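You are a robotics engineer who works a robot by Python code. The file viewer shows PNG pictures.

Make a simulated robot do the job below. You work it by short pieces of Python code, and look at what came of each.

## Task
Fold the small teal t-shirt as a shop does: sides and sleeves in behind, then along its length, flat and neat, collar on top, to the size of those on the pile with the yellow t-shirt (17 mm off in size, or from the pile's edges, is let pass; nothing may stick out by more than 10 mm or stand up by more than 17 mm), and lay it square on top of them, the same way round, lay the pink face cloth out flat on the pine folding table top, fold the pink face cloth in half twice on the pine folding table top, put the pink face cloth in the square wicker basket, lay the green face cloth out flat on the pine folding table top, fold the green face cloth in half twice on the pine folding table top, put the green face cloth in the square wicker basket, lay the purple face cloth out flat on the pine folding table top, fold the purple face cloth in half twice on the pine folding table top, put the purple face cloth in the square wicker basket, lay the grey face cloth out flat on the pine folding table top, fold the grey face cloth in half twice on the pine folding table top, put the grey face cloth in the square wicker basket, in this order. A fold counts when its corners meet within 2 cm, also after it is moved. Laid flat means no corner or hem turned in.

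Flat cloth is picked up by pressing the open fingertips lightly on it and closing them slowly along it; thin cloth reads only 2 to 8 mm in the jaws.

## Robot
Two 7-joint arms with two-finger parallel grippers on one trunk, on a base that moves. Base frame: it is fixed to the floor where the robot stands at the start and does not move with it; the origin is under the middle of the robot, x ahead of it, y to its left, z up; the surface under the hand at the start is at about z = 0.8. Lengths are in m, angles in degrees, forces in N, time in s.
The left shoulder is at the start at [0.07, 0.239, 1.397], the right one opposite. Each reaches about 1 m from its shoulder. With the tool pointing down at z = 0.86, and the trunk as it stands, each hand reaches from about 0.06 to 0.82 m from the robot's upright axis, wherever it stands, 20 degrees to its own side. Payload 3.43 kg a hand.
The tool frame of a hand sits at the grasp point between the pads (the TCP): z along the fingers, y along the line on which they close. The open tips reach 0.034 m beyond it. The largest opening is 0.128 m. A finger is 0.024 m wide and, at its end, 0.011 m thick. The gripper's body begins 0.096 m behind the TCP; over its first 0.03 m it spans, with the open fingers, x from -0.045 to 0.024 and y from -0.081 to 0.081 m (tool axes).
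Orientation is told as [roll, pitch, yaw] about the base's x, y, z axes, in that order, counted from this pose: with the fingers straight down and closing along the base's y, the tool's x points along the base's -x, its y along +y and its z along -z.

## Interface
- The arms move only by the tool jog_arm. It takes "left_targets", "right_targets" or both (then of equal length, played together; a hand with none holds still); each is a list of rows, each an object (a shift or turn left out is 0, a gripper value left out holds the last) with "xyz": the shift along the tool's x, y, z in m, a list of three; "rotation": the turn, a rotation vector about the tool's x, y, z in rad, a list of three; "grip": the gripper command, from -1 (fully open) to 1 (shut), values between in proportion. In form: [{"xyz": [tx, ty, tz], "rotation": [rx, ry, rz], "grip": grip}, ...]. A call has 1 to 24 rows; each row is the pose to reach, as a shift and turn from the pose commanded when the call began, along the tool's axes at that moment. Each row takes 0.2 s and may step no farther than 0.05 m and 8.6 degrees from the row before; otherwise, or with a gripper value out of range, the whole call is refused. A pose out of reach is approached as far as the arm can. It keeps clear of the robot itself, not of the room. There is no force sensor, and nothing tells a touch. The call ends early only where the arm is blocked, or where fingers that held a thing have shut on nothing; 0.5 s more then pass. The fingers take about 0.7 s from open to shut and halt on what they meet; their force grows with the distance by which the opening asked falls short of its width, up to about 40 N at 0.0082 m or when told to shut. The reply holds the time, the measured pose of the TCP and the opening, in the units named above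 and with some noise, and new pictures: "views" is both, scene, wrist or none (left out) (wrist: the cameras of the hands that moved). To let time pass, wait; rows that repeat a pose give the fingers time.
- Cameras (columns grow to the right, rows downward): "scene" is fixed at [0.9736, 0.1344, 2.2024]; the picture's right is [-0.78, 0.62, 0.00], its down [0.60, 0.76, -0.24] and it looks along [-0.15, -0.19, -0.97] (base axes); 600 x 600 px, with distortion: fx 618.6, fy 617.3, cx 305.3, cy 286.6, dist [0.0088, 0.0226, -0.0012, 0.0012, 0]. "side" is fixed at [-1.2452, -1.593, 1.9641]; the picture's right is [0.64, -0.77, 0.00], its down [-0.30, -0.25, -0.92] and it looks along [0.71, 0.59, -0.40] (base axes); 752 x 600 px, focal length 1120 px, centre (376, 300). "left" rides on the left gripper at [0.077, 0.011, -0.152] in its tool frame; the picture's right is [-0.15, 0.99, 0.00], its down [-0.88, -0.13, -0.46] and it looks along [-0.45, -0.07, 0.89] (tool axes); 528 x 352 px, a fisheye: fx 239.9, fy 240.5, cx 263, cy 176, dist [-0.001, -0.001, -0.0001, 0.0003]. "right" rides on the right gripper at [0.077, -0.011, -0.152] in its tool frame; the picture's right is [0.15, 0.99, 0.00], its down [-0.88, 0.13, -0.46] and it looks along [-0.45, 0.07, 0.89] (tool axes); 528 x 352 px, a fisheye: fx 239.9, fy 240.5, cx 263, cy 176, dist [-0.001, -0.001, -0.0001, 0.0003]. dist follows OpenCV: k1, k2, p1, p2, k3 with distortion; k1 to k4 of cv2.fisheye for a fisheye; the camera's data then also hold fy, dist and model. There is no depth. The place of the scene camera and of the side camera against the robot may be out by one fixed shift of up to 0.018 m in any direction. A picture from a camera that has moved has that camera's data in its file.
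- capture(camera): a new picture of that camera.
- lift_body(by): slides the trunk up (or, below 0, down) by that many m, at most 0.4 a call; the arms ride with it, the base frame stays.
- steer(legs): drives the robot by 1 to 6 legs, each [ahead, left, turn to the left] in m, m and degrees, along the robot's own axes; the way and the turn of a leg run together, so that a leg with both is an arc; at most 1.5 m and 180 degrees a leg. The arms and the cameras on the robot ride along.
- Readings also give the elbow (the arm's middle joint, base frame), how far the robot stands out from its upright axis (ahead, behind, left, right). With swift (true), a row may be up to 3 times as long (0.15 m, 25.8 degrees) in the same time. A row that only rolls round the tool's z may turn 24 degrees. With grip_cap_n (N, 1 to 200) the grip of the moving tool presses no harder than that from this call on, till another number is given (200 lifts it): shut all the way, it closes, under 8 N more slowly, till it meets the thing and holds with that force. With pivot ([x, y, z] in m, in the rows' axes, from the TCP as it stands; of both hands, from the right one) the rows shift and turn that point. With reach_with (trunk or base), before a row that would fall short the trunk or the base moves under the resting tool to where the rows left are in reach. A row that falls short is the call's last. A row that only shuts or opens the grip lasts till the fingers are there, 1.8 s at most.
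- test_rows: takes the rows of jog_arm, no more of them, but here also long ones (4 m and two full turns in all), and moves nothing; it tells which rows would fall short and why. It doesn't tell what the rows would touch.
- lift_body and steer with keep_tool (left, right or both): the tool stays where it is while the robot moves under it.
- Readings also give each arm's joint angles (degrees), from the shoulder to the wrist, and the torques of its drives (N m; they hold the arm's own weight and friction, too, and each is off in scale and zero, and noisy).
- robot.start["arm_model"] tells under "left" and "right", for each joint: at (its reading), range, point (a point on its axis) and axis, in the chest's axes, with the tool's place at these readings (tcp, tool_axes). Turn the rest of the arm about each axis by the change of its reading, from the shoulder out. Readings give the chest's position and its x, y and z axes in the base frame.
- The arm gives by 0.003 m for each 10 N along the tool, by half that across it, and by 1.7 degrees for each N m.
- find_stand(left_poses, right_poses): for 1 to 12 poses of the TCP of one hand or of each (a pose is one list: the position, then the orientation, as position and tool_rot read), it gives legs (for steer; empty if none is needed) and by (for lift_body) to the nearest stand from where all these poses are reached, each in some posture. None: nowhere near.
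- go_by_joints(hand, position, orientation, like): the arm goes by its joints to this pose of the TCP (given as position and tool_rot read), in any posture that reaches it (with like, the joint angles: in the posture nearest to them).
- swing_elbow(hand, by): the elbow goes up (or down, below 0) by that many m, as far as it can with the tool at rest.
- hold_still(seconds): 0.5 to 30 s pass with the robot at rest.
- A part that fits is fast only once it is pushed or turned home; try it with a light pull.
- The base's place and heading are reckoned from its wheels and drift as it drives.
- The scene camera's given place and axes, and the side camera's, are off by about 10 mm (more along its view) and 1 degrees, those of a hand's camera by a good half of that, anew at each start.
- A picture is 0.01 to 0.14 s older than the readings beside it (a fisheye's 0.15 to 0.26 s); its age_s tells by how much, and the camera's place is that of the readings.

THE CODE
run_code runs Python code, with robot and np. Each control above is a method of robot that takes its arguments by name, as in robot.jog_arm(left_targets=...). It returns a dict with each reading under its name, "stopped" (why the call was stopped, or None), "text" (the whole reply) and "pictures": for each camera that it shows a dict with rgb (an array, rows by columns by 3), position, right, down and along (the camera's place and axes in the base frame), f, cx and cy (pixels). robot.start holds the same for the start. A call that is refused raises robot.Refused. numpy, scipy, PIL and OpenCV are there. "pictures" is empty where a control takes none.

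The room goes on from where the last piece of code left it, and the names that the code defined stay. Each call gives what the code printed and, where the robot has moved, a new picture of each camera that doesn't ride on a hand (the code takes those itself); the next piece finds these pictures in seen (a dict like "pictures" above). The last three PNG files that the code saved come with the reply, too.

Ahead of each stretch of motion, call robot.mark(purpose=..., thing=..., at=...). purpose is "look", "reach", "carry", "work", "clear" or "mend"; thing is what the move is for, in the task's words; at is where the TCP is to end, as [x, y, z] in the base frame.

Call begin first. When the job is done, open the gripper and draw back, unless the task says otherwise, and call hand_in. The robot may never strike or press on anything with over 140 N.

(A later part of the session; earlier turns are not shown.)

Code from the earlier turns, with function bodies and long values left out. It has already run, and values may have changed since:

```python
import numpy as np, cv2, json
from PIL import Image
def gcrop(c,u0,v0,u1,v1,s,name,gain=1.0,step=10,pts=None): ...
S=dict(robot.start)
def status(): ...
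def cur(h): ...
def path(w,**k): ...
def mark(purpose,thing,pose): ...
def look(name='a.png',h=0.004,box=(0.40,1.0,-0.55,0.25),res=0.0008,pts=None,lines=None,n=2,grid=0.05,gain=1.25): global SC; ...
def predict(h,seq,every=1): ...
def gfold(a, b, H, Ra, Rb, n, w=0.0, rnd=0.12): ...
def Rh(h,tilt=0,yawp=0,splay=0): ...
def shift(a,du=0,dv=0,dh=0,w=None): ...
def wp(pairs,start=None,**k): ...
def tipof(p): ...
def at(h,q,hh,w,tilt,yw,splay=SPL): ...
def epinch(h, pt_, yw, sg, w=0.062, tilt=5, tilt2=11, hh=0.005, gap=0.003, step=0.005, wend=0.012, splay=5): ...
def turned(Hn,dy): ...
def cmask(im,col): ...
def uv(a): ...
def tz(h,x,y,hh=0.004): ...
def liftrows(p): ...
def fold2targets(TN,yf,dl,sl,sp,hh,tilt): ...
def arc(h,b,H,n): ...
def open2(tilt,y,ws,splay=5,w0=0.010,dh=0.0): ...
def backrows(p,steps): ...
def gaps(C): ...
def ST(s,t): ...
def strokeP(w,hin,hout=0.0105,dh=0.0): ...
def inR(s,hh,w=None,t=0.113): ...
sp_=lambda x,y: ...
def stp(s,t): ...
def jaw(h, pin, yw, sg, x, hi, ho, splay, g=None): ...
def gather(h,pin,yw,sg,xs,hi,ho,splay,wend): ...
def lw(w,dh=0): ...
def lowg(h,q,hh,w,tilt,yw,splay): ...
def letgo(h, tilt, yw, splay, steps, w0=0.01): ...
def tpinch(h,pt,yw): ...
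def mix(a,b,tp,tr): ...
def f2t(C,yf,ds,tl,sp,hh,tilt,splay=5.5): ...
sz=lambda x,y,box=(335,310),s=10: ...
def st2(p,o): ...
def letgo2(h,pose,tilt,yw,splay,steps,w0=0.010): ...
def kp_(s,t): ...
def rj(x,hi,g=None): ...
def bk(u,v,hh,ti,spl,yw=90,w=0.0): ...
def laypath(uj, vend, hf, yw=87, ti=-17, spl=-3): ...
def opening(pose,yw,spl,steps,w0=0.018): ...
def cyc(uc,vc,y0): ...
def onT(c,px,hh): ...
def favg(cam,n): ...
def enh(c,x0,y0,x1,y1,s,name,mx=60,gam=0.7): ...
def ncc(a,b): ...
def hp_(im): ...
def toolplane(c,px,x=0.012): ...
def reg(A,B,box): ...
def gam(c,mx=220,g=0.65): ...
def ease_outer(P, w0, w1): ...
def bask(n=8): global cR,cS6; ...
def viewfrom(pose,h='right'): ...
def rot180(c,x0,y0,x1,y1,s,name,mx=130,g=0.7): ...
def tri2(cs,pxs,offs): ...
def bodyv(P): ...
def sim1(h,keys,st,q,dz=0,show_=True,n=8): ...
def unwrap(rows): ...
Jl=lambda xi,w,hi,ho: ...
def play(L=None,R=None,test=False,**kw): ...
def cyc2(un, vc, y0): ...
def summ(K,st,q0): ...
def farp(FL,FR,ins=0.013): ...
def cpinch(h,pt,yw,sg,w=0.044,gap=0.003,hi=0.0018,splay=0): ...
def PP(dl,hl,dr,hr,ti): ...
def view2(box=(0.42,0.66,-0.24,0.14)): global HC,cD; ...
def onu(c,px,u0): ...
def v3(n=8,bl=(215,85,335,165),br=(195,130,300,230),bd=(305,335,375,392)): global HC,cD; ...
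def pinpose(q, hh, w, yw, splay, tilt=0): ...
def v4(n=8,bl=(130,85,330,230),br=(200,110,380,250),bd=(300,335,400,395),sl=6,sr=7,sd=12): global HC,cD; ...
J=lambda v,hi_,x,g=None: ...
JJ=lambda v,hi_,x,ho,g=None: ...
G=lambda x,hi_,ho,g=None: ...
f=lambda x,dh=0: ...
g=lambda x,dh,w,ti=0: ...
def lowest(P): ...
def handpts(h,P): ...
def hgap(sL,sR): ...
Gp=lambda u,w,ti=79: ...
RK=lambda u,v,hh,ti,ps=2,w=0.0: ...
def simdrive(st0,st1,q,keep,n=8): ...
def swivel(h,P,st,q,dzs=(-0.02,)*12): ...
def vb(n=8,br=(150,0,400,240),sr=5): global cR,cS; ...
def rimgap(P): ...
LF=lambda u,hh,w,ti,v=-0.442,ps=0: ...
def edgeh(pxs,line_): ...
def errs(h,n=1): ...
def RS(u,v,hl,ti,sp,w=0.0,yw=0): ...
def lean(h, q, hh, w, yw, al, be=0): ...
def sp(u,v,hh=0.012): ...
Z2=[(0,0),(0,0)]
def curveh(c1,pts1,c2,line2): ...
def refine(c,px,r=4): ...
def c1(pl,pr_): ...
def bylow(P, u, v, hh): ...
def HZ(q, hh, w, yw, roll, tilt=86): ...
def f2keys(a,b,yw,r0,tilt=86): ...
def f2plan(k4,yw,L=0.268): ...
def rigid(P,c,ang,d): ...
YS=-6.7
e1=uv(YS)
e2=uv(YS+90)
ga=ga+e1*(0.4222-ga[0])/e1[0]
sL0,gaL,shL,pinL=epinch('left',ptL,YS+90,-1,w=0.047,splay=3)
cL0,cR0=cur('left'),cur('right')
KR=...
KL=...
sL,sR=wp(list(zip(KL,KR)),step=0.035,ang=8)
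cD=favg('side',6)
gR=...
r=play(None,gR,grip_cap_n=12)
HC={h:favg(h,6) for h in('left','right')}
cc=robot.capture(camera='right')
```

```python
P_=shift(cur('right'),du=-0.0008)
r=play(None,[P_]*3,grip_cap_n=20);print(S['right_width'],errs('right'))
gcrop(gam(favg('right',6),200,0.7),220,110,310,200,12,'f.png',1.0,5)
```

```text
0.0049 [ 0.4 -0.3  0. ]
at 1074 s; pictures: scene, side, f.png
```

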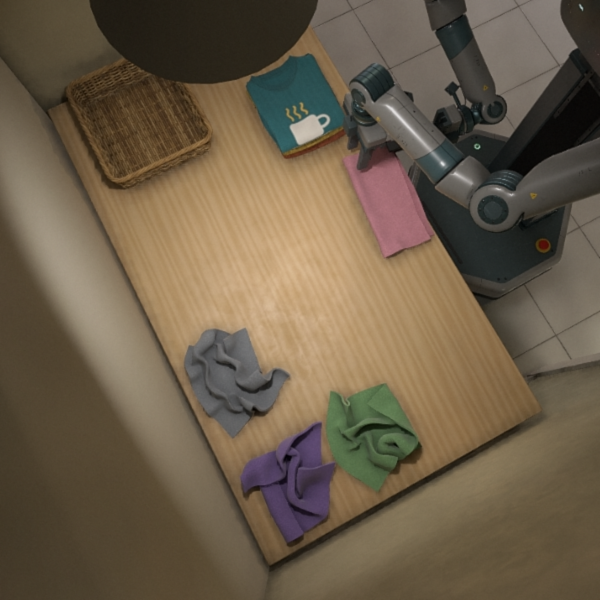

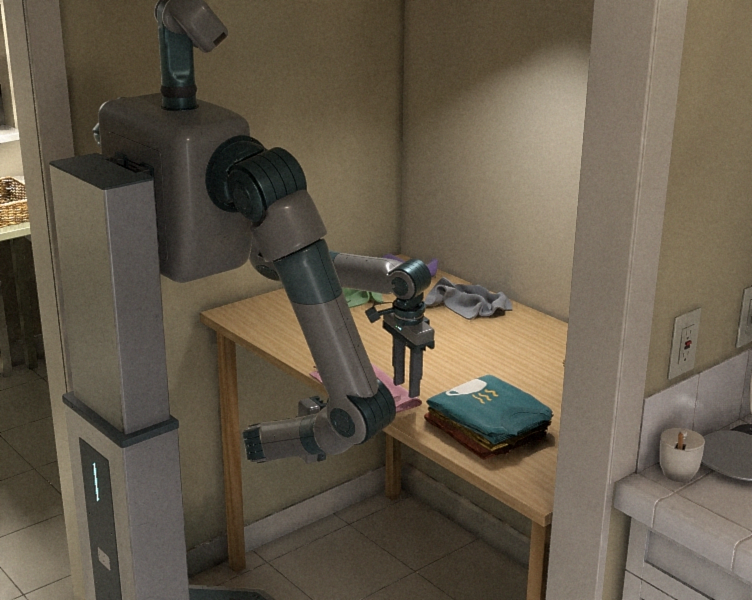

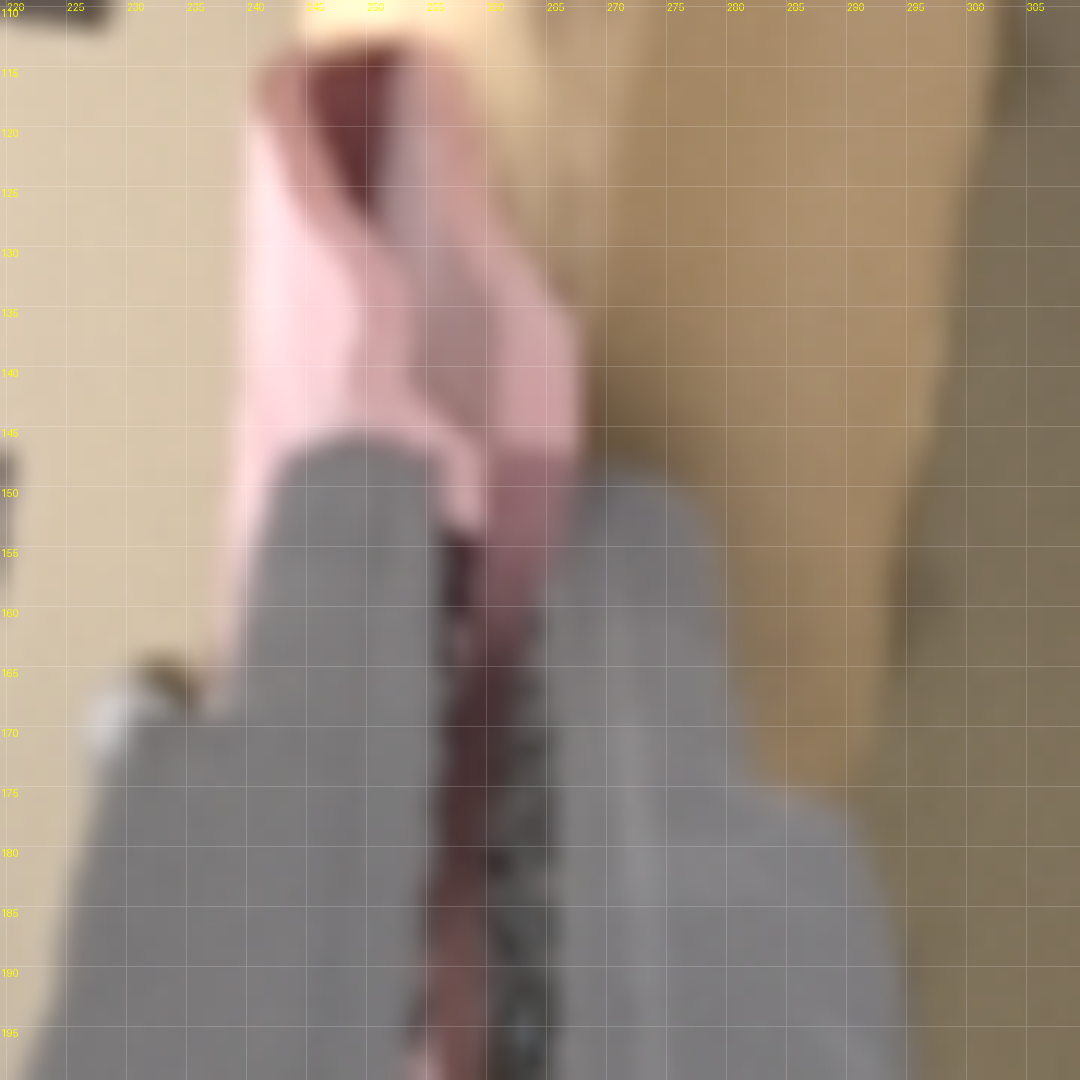

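```python
ptL=np.array([0.5075,-0.2092]);sL0,gaL,shL,pinL=epinch('left',ptL,YS+90,-1,w=0.047,splay=3,step=0.0045)
dn=path([cur('left'),shift(sL0,dh=0.012),sL0],step=0.013);rowsL=gaL+shL;n=len(rowsL);print(len(dn),n)
g0=tipof(cur('right'))[:2]
rowsR=[HZ(g0+e2*0.015*t**1.5,0.005+0.021*t,0,YS,8.2*(i+1),86-2*t) for i,t in enumerate(np.linspace(0,1,n+1)[1:])]
ro=8.2*n
upL=[shift(rowsL[-1],dh=0.003),shift(rowsL[-1],*(e2*0.003),0.010),shift(rowsL[-1],*(e2*0.008),0.020)]
upR=[HZ(g0+e2*(0.016+d),0.026+dh,0,YS,ro+a,84) for d,dh,a in((0,0.003,5),(0.003,0.010,10),(0.009,0.020,15))]
sL=dn+rowsL+upL;sR=[cur('right')]*len(dn)+rowsR+upR;print(hgap(sL,sR).min(),ro)
mark('work','pink face cloth',sL[-1])
r=play(sL,sR,grip_cap_n=20);status()
HC={h:favg(h,6) for h in('left','right')}
Image.fromarray(np.vstack([gam(HC[h],200,0.7)['rgb'][20:220,130:400] for h in('left','right')])).resize((1080,1600),Image.BICUBIC).save('h.png')
look('a.png',h=0.004,box=(0.36,0.62,-0.28,0.12),res=0.0004,n=6,grid=0.02)
```

```text
4 8
0.073 65.6
left tcp [ 0.5094 -0.1693  0.0568] err [-1.   0.3 -0.4] ori [-7.6 10.5 -4. ] w 0.0125 elbow [0.38 0.11 0.29] q [42, -10, -77, 74, 32, -102, 67]
right tcp [ 0.3916 -0.1557  0.0488] err [ 0.9 -0.  -0.8] ori [170.   -6.9 -83.8] w 0.0052 elbow [ 0.17 -0.44  0.21] q [10, 28, -96, 100, -73, -98, -62]
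t 1077.6 stopped None chest z 1.3955
at 1078 s; pictures: scene, side, h.png, a.png
```

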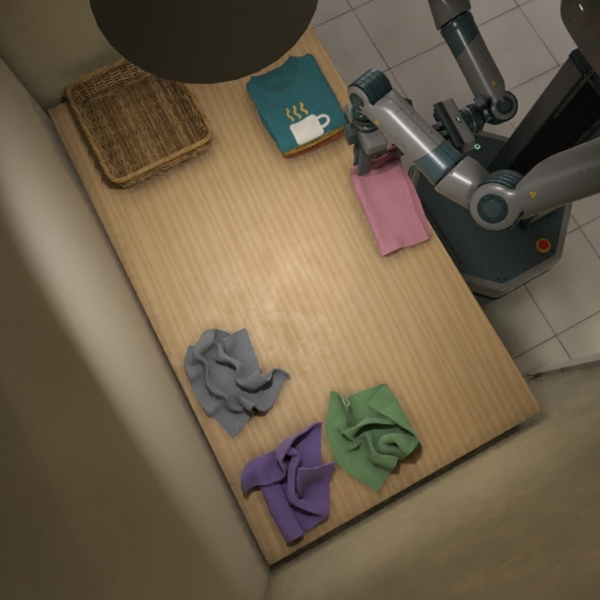

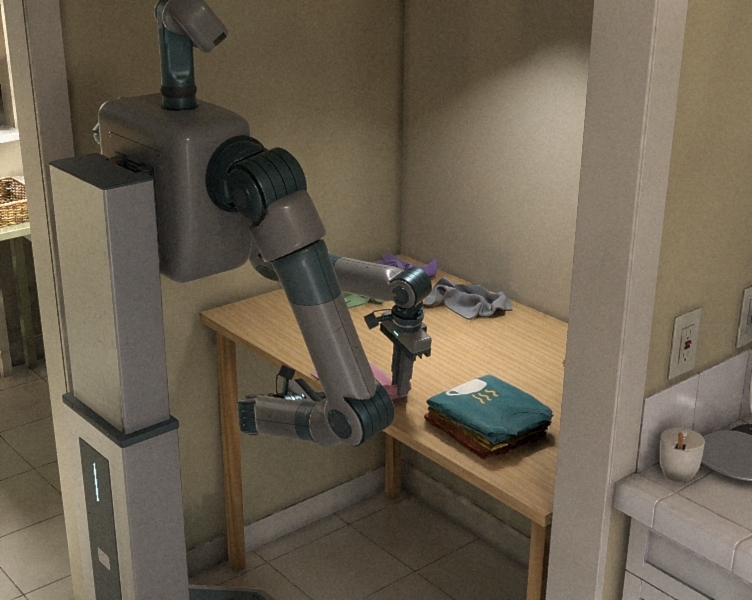

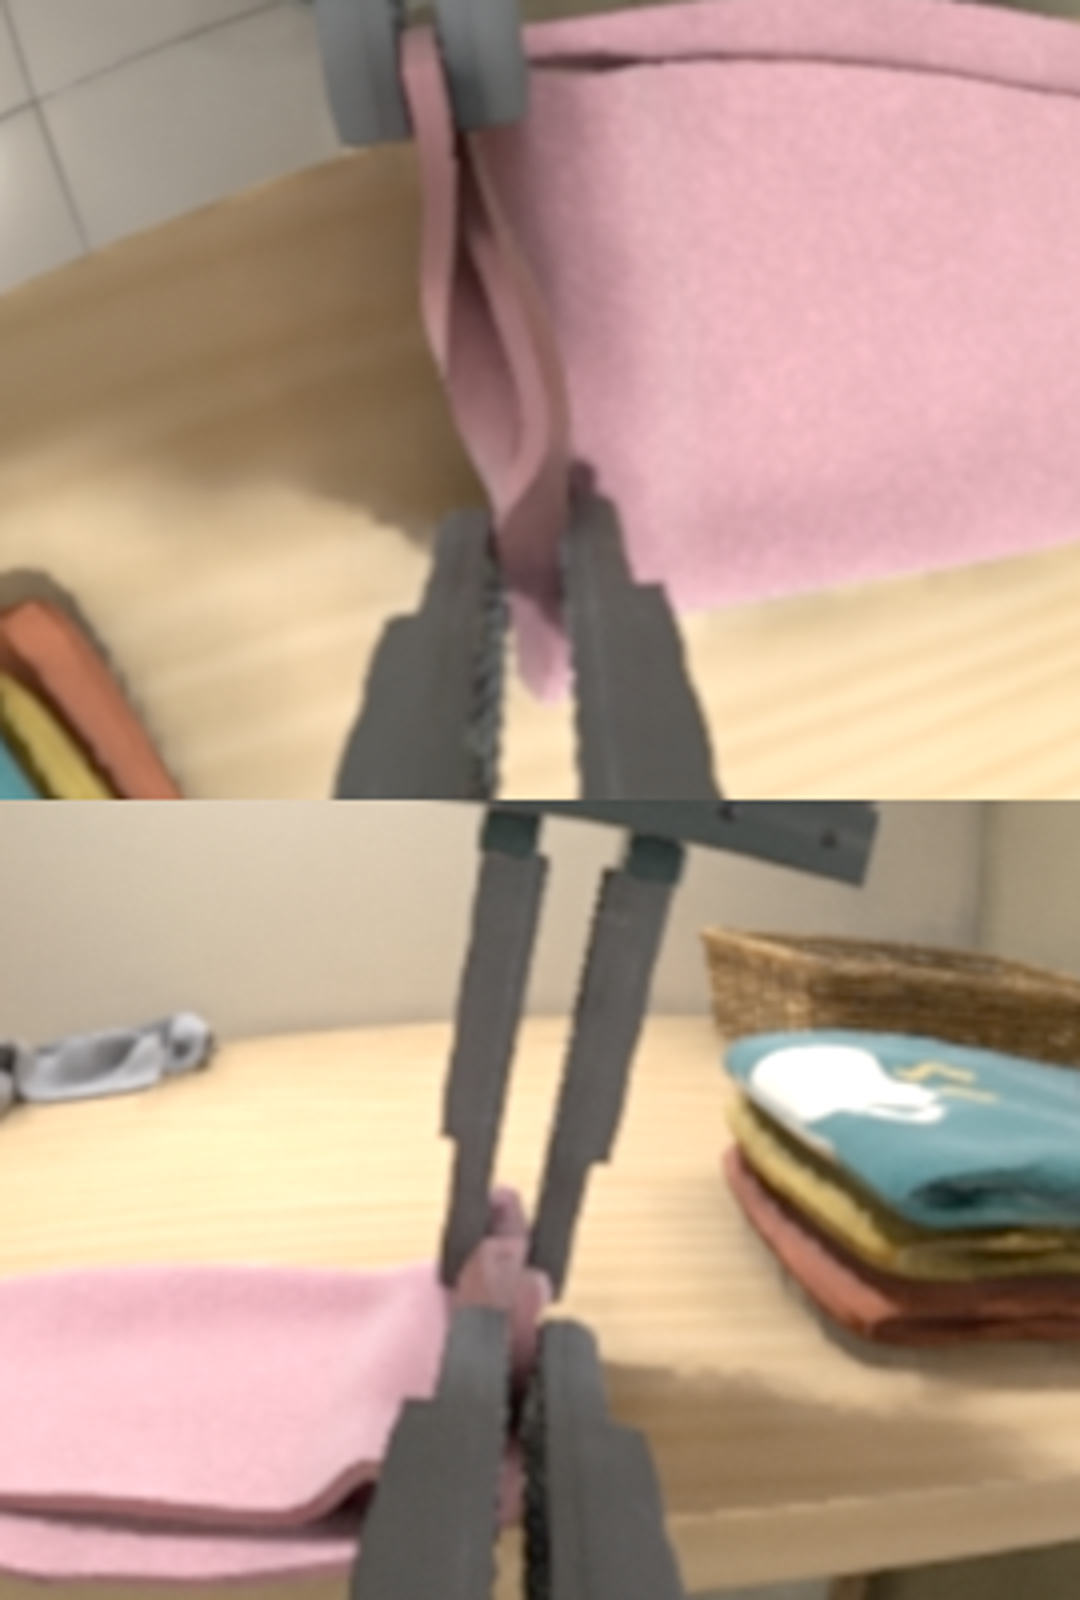

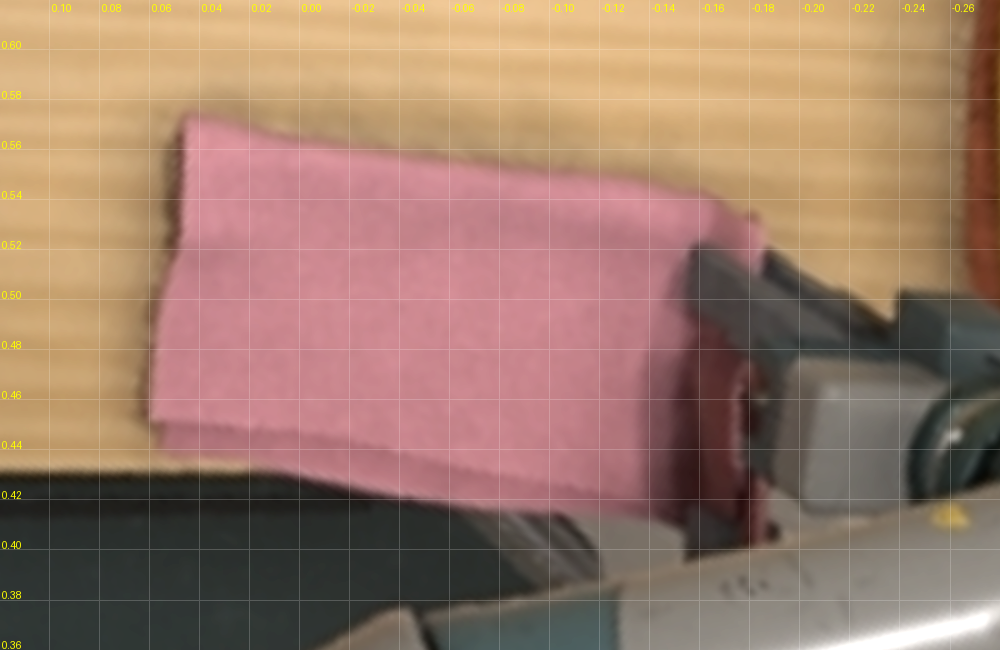

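```python
def f2rows(tL,ro0,ro1,ti1,hend,H,n=12,yw=None,off=0.020,de1=0.0):
    yw=YS if yw is None else yw;e1=uv(yw);e2=uv(yw+90)
    a=tipof(cur('left'));b=np.array([*tL,hend])
    sL=gfold(a,b,H,cur('left')[1],Rh('left',ti1,yw+90,3),n,rnd=0.35)
    r0=tipof(cur('right'));d1=(r0-a)[:2]@e1;sR=[]
    def rel(ph): return np.array([*(e2*(-np.cos(np.radians(ph)))*off),np.sin(np.radians(ph))*off])
    res0=r0-a-np.array([*(e1*d1),0])-rel(ro0)
    for i,P in enumerate(sL):
        t=(i+1)/n;ro=ro0+(ro1-ro0)*t;x=tipof(P)+np.array([*(e1*(d1+de1*t)),0])+rel(ro-8*t)+res0*(1-t)
        sR.append(HZ(x[:2],x[2],0,yw,ro,84-3*np.sin(np.pi*t)))
    return sL,sR
k1=np.array([0.433,0.058]);tL=np.array([0.543,0.050])-e2*0.037
sL,sR=f2rows(tL,80.6,140,-24,0.028,0.056)
tR=k1+e1*(0.004+0.0175)+e2*(0.004-0.021);print(tR,tipof(sR[-1]),tipof(sL[-1]),(tR-tipof(sR[-1])[:2])@e1,(tR-tipof(sR[-1])[:2])@e2)
print(hgap(sL,sR).min());predict('left',sL);predict('right',sR);r=play(sL,sR+[HZ(tR,0.026,0,YS,172,84)],test=True)
```

```text
[0.45236977 0.03860768] [0.45244466 0.03685802 0.0428629 ] [0.53868318 0.01325269 0.028     ] -0.00027852026312117696 0.0017289719882040528
0.072
left elbow v range 0.14 0.38 h min 0.27 end [0.31 0.38 0.27] q [31, 26, -55, 98, 55, -76, 45] res 0.0
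right elbow v range -0.43 -0.25 h min 0.18 end [ 0.22 -0.25  0.18] q [16, 2, -100, 80, -64, -102, -124] res 0.0
test 13 rows: every row is in reach
at 1078 s; pictures: scene, side
```

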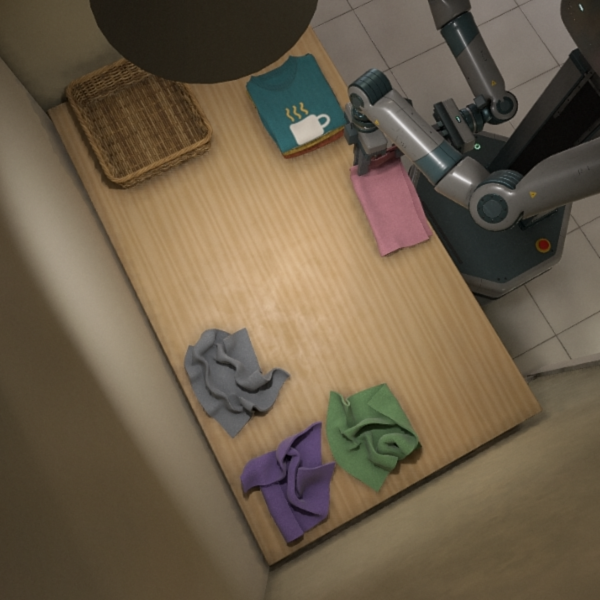

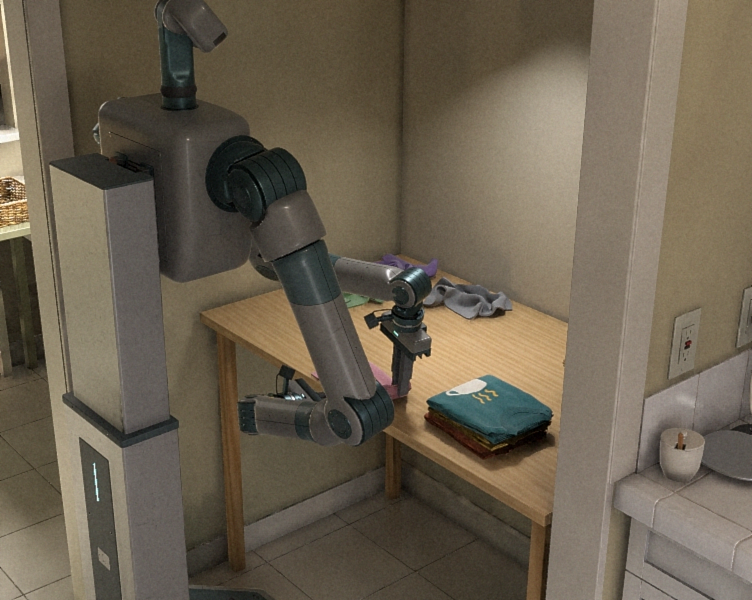

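```python
tL=np.array([0.543,0.050])-e2*0.041
sL,sR=f2rows(tL,80.6,140,-24,0.028,0.056)
mark('work','pink face cloth',sR[-1])
r=play(sL,sR);status()
HC={h:favg(h,6) for h in('left','right')};cD=favg('side',6)
Image.fromarray(np.vstack([gam(HC[h],200,0.7)['rgb'][20:220,110:400] for h in('left','right')])).resize((1160,1600),Image.BICUBIC).save('h.png')
look('a.png',h=0.008,box=(0.38,0.62,-0.14,0.12),res=0.00025,n=8,grid=0.02)
```

```text
left tcp [0.538  0.0261 0.0592] err [-0.   2.9  0.2] ori [ -6.1 -24.5   0. ] w 0.0125 elbow [0.31 0.38 0.27] q [31, 26, -56, 99, 55, -76, 45]
right tcp [0.4195 0.0384 0.0463] err [ 1.2  1.5 -0.1] ori [-130.8   -6.9  -83.9] w 0.0052 elbow [ 0.19 -0.26  0.18] q [11, 3, -93, 80, -71, -97, -126]
t 1080.6 stopped None chest z 1.3962
at 1081 s; pictures: scene, side, h.png, a.png
```

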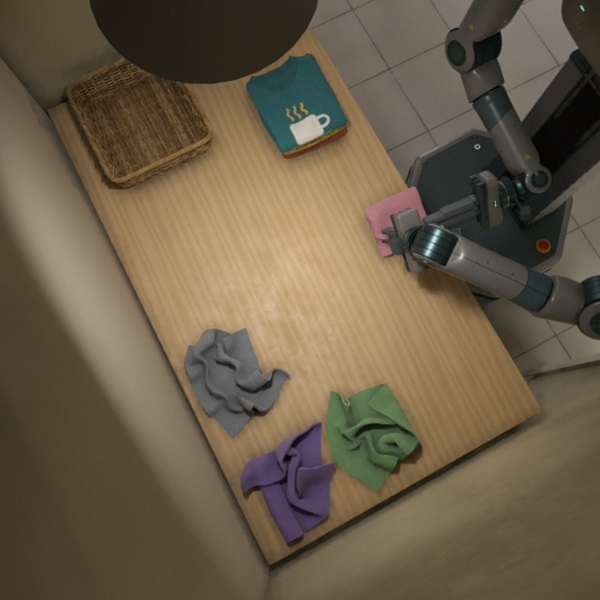

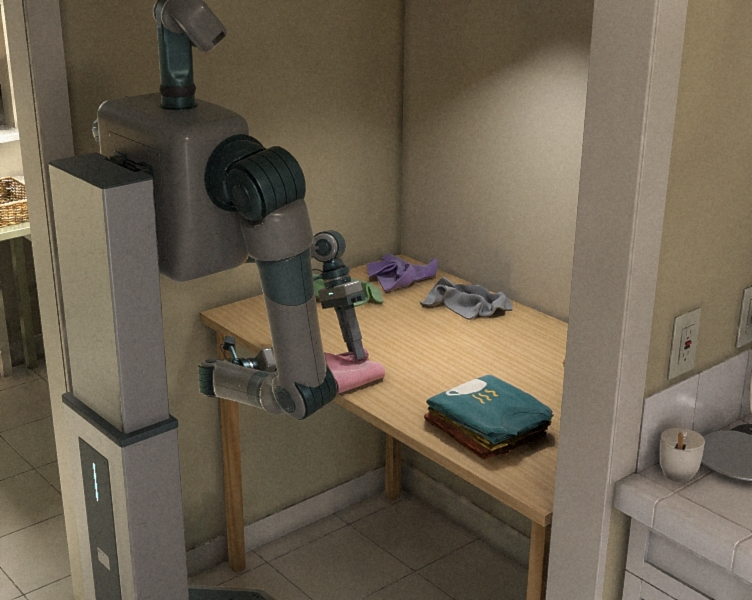

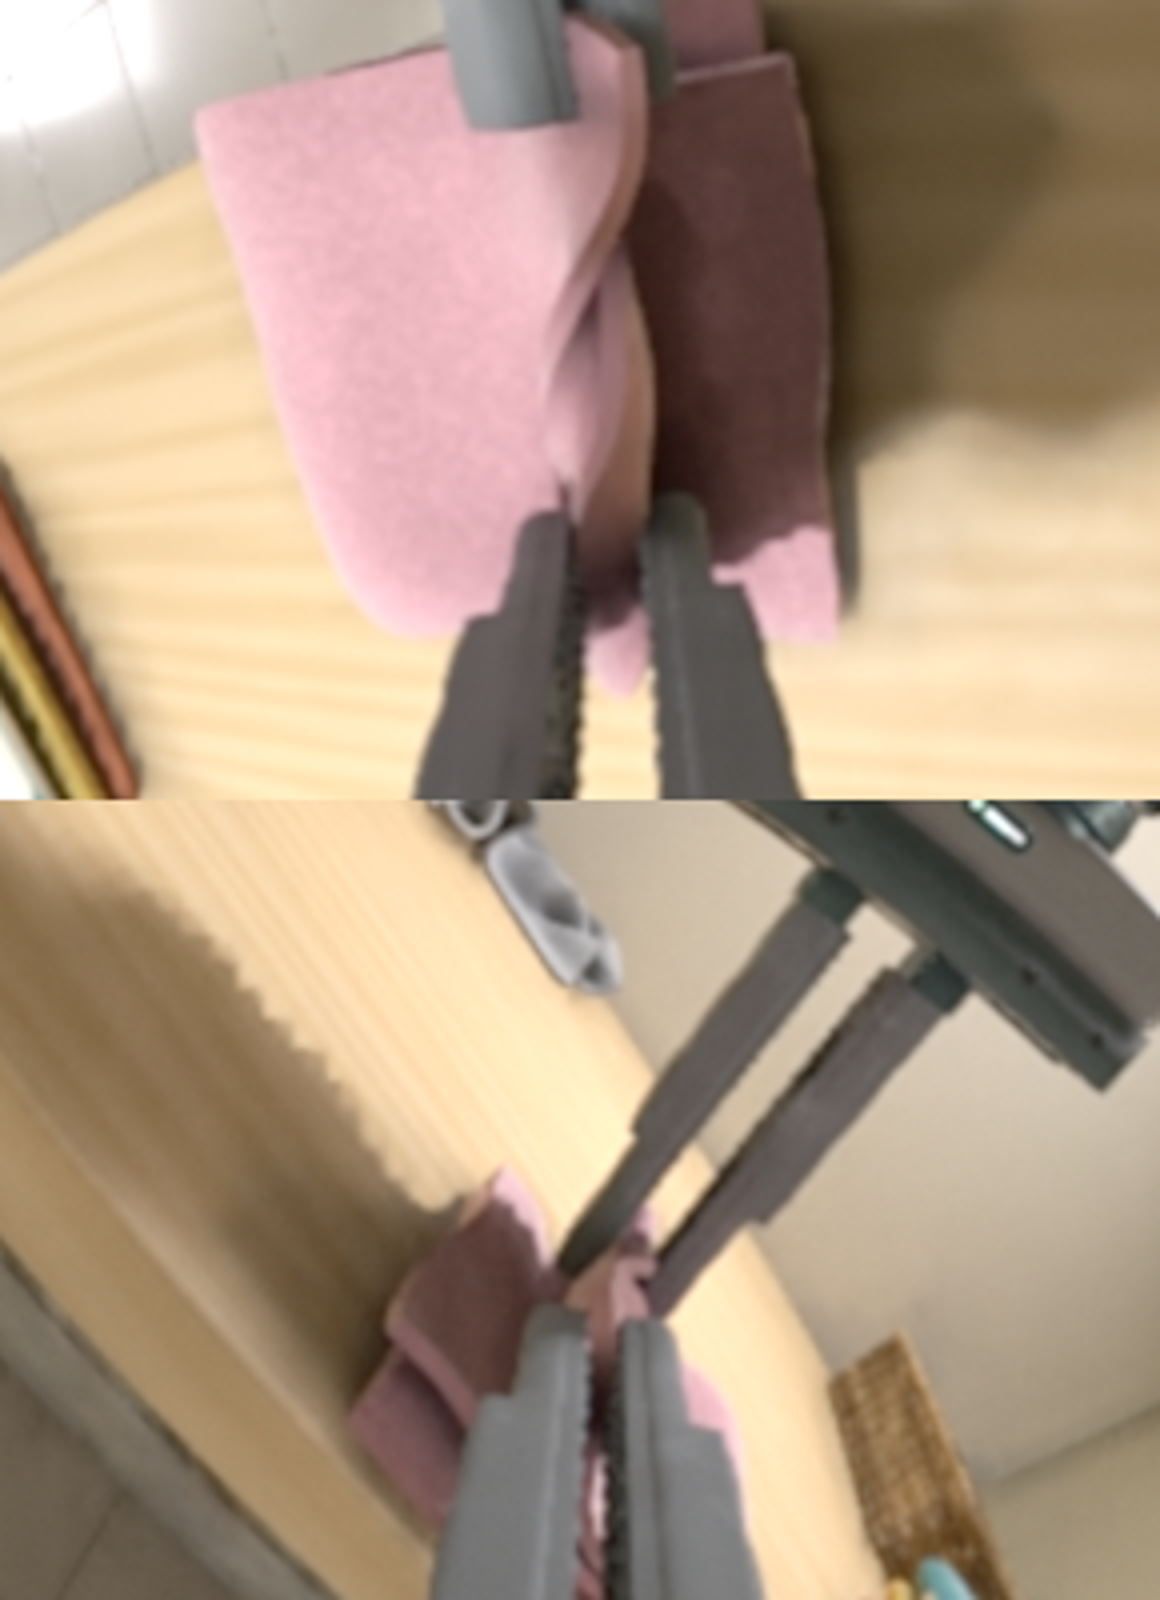

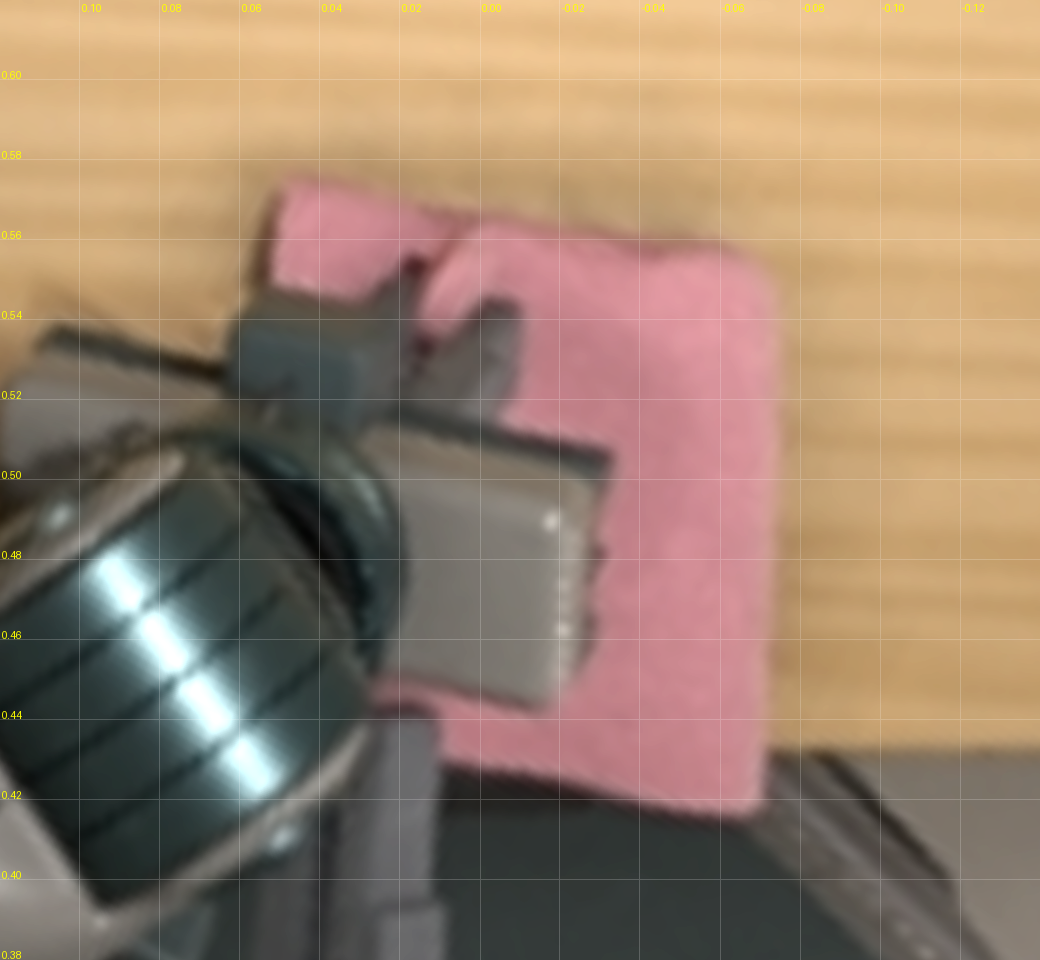

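```python
gcrop(gam(HC['left'],190,0.65),215,0,325,70,11,'e.png',1.0,5)
gcrop(gam(HC['right'],190,0.65),185,100,295,210,10,'f.png',1.0,5)
print('k2',tri2([HC['left'],HC['right']],[(307.5,33.3),(206.3,152.5)],Z2),'FLc',tri2([HC['left'],HC['right']],[(319.5,179.5),(235.5,112)],Z2))
```

```text
k2 (array([0.4506, 0.0628, 0.0133]), [0.0017, 0.0017]) FLc (array([0.5677, 0.0492, 0.0139]), [0.0023, 0.0023])
at 1081 s; pictures: e.png, f.png
```

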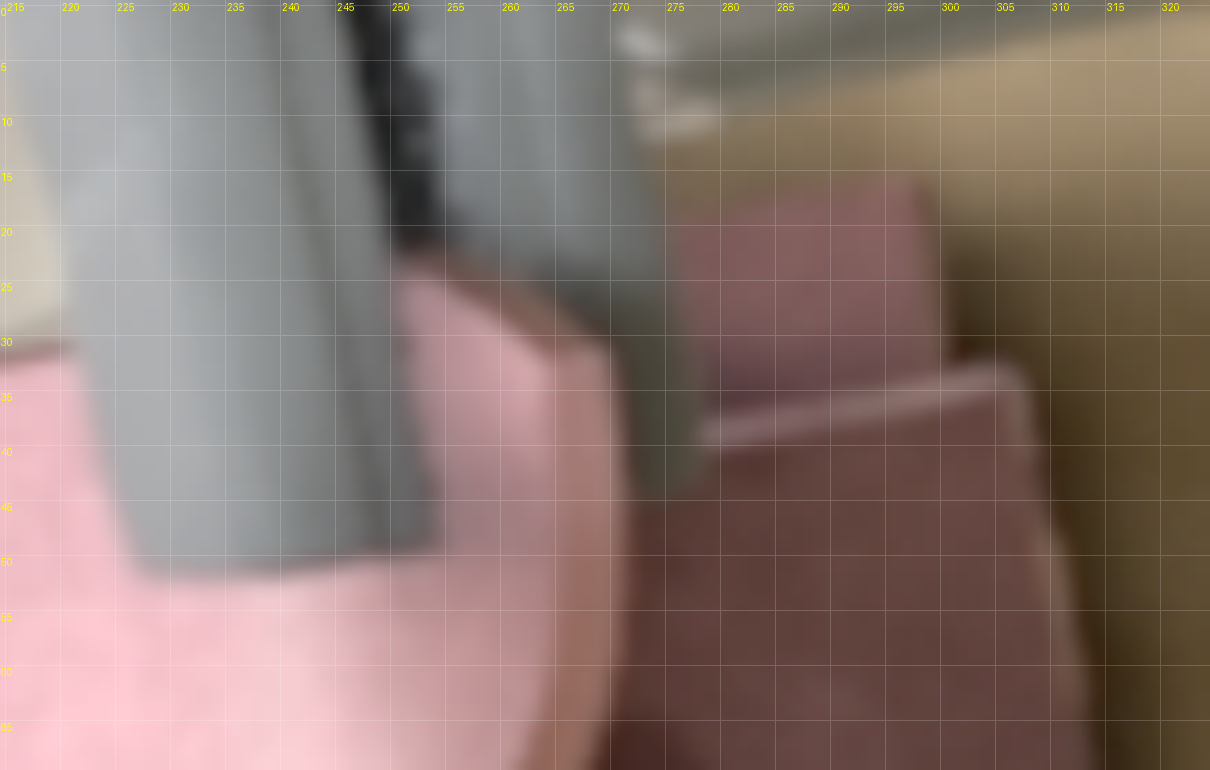

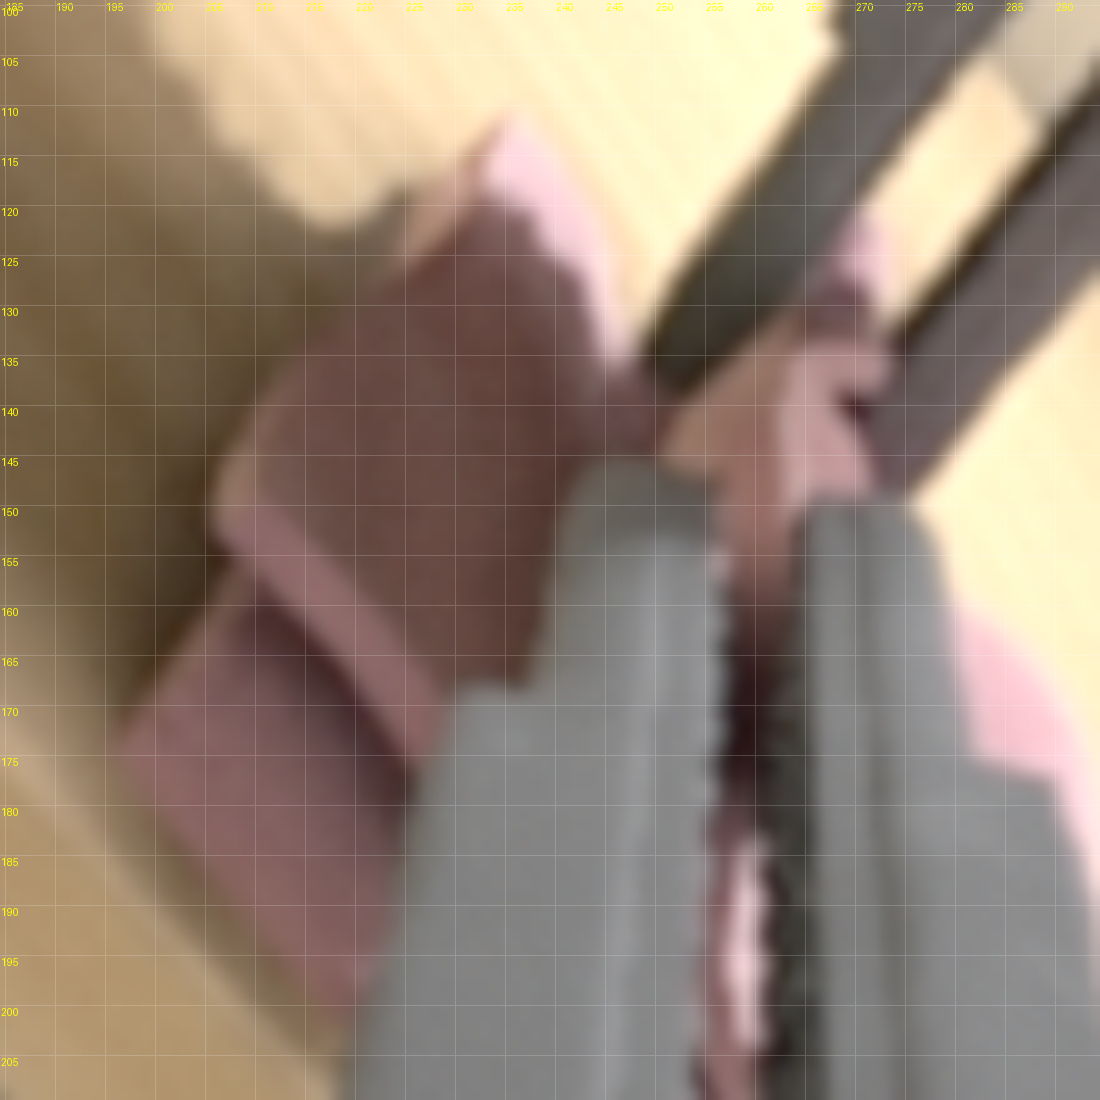

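```python
print('k1',tri2([HC['left'],HC['right']],[(298,15.7),(196,174.5)],Z2),'k2',tri2([HC['left'],HC['right']],[(306.5,33),(207.5,152)],Z2))
dL=shift(cur('left'),dh=-0.006)
lg=letgo2('left',dL,-24,YS+90,3,[(0,.0005,.022,-24),(.001,.001,.036,-23),(.005,.002,.048,-21),(.014,.003,.056,-18),(.027,.006,.058,-14),(.039,.013,.058,-10),(.045,.028,.058,-6),(.045,.045,.058,-3)],w0=0.0125)
sL=[dL]+lg
t0=tipof(cur('right'));tR=k1+e1*(0.0045+0.0175)+e2*(0.001-0.021);t1=np.array([*tR,0.028])
sR=[]
for f_,fh in((0,0.25),(0,0.3),(0.1,0.35),(0.3,0.5),(0.5,0.65),(0.7,0.8),(0.9,0.95),(1,1),(1,1)):
    x=t0+(t1-t0)*np.array([f_,f_,fh]);sR.append(HZ(x[:2],x[2],0,YS,140+32*f_,84))
print(hgap(sL,sR).min())
mark('work','pink face cloth',sR[-1])
r=play(sL,sR);status()
HC={h:favg(h,8) for h in('left','right')}
gcrop(gam(HC['left'],190,0.65),110,0,330,190,5,'e.png',1.0,10)
gcrop(gam(HC['right'],190,0.65),205,100,315,210,10,'f.png',1.0,5)
look('a.png',h=0.008,box=(0.38,0.62,-0.14,0.12),res=0.00025,n=8,grid=0.02)
```

```text
k1 (array([0.435 , 0.0572, 0.003 ]), [0.0013, 0.0013]) k2 (array([0.4504, 0.0626, 0.0145]), [0.0015, 0.0015])
0.072
left tcp [0.539  0.033  0.0996] err [-0.2  0.2 -0.3] ori [-6.5 -3.4 -2.7] w 0.0586 elbow [0.37 0.34 0.29] q [40, 21, -64, 104, 44, -97, 59]
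right tcp [0.4193 0.0402 0.0314] err [ 0.4  0.6 -0.2] ori [-98.6  -6.7 -83.8] w 0.0052 elbow [ 0.19 -0.25  0.18] q [13, 2, -96, 77, -69, -98, -155]
t 1083.8 stopped None chest z 1.3965
at 1084 s; pictures: scene, side, e.png, f.png, a.png
```

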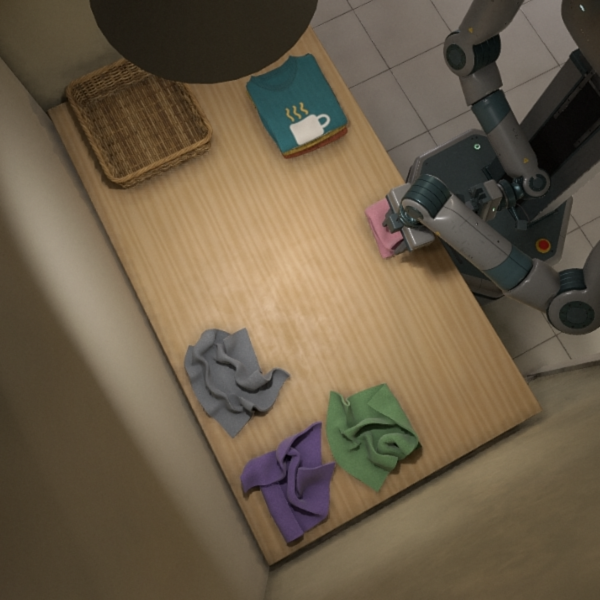

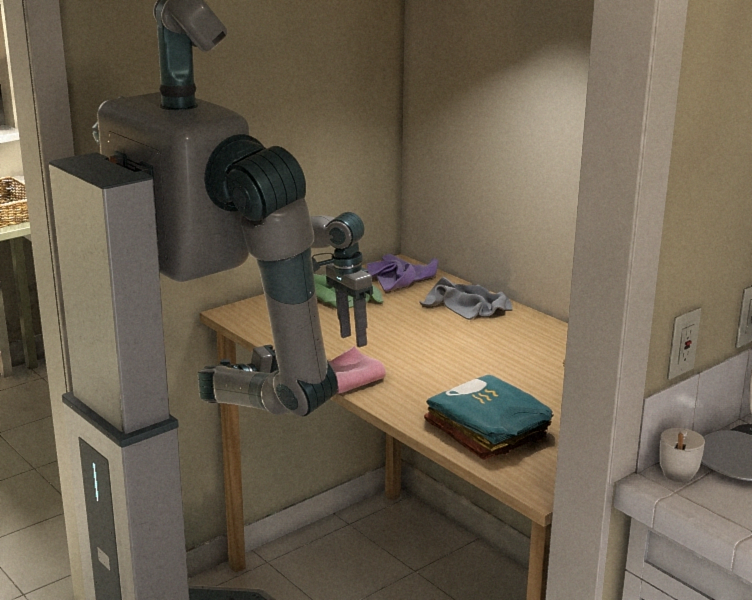

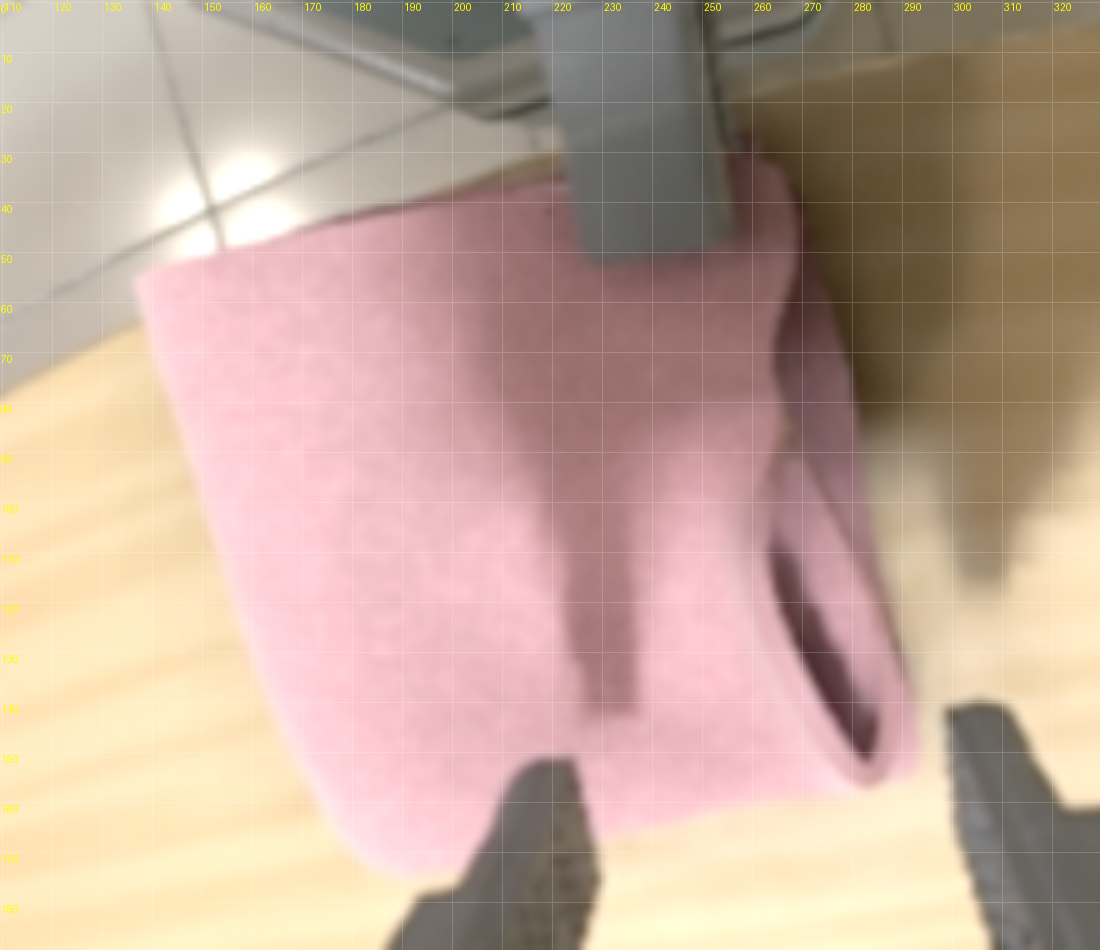

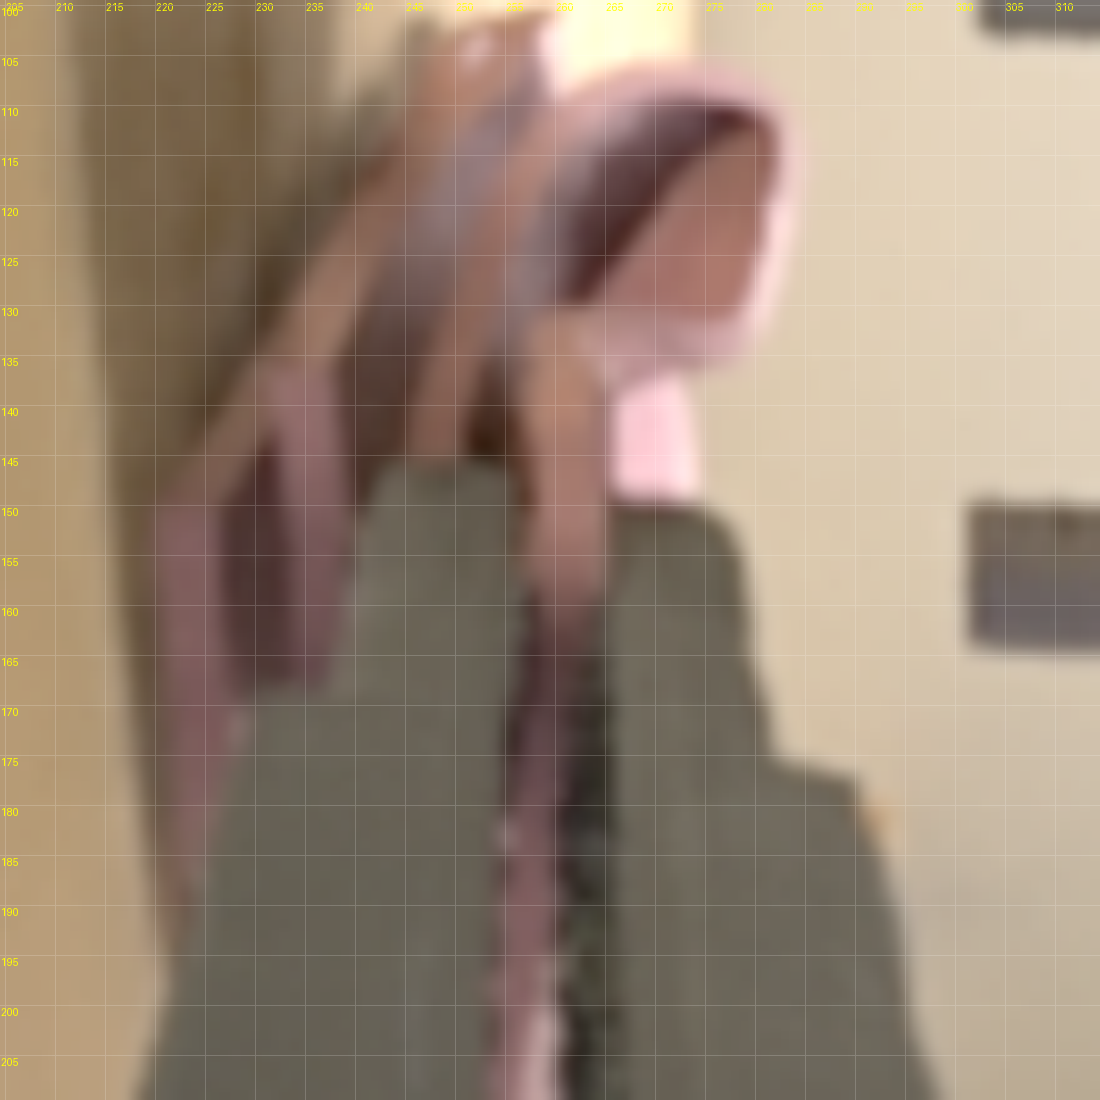

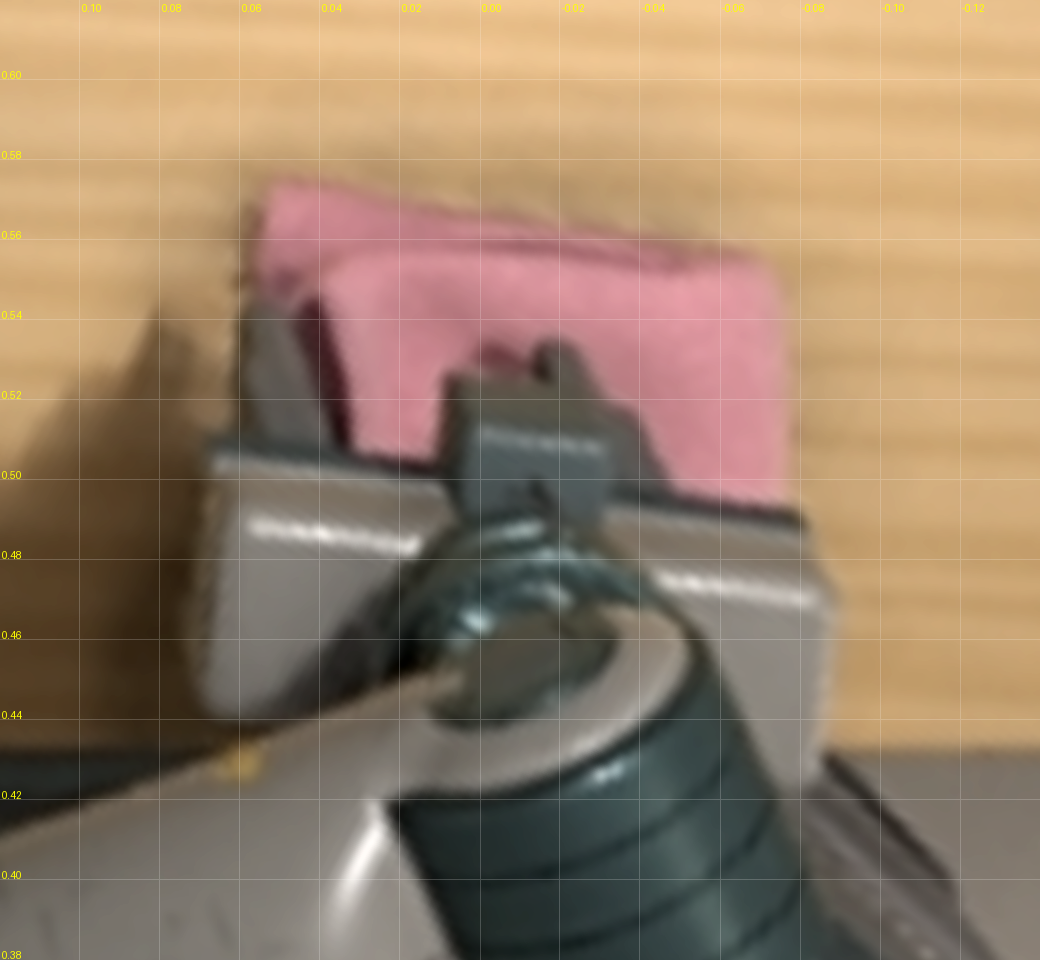

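```python
gcrop(gam(HC['left'],150,0.6),235,10,295,70,18,'e.png',1.0,5)
t2=lambda a,b:tri2([HC['left'],HC['right']],[a,b],Z2)
print('k1',t2((258.5,27.5),(223,150)),'k2',t2((268.5,46),(235,136.5)),'k4',t2((265.5,33),(261,157)),'top crease end',t2((283,156),(275,108)),'base crease end',t2((292.5,153),(255,99)))
print(tipof(cur('right')))
```

```text
k1 (array([0.4368, 0.0518, 0.005 ]), [0.0001, 0.0001]) k2 (array([0.4564, 0.055 , 0.0099]), [0.0012, 0.0012]) k4 (array([0.4423, 0.0518, 0.0318]), [0.0062, 0.0062]) top crease end (array([0.5584, 0.045 , 0.035 ]), [0.0006, 0.0006]) base crease end (array([0.5691, 0.0528, 0.0103]), [0.0001, 0.0001])
[0.45251634 0.03556983 0.028     ]
at 1084 s; pictures: e.png
```

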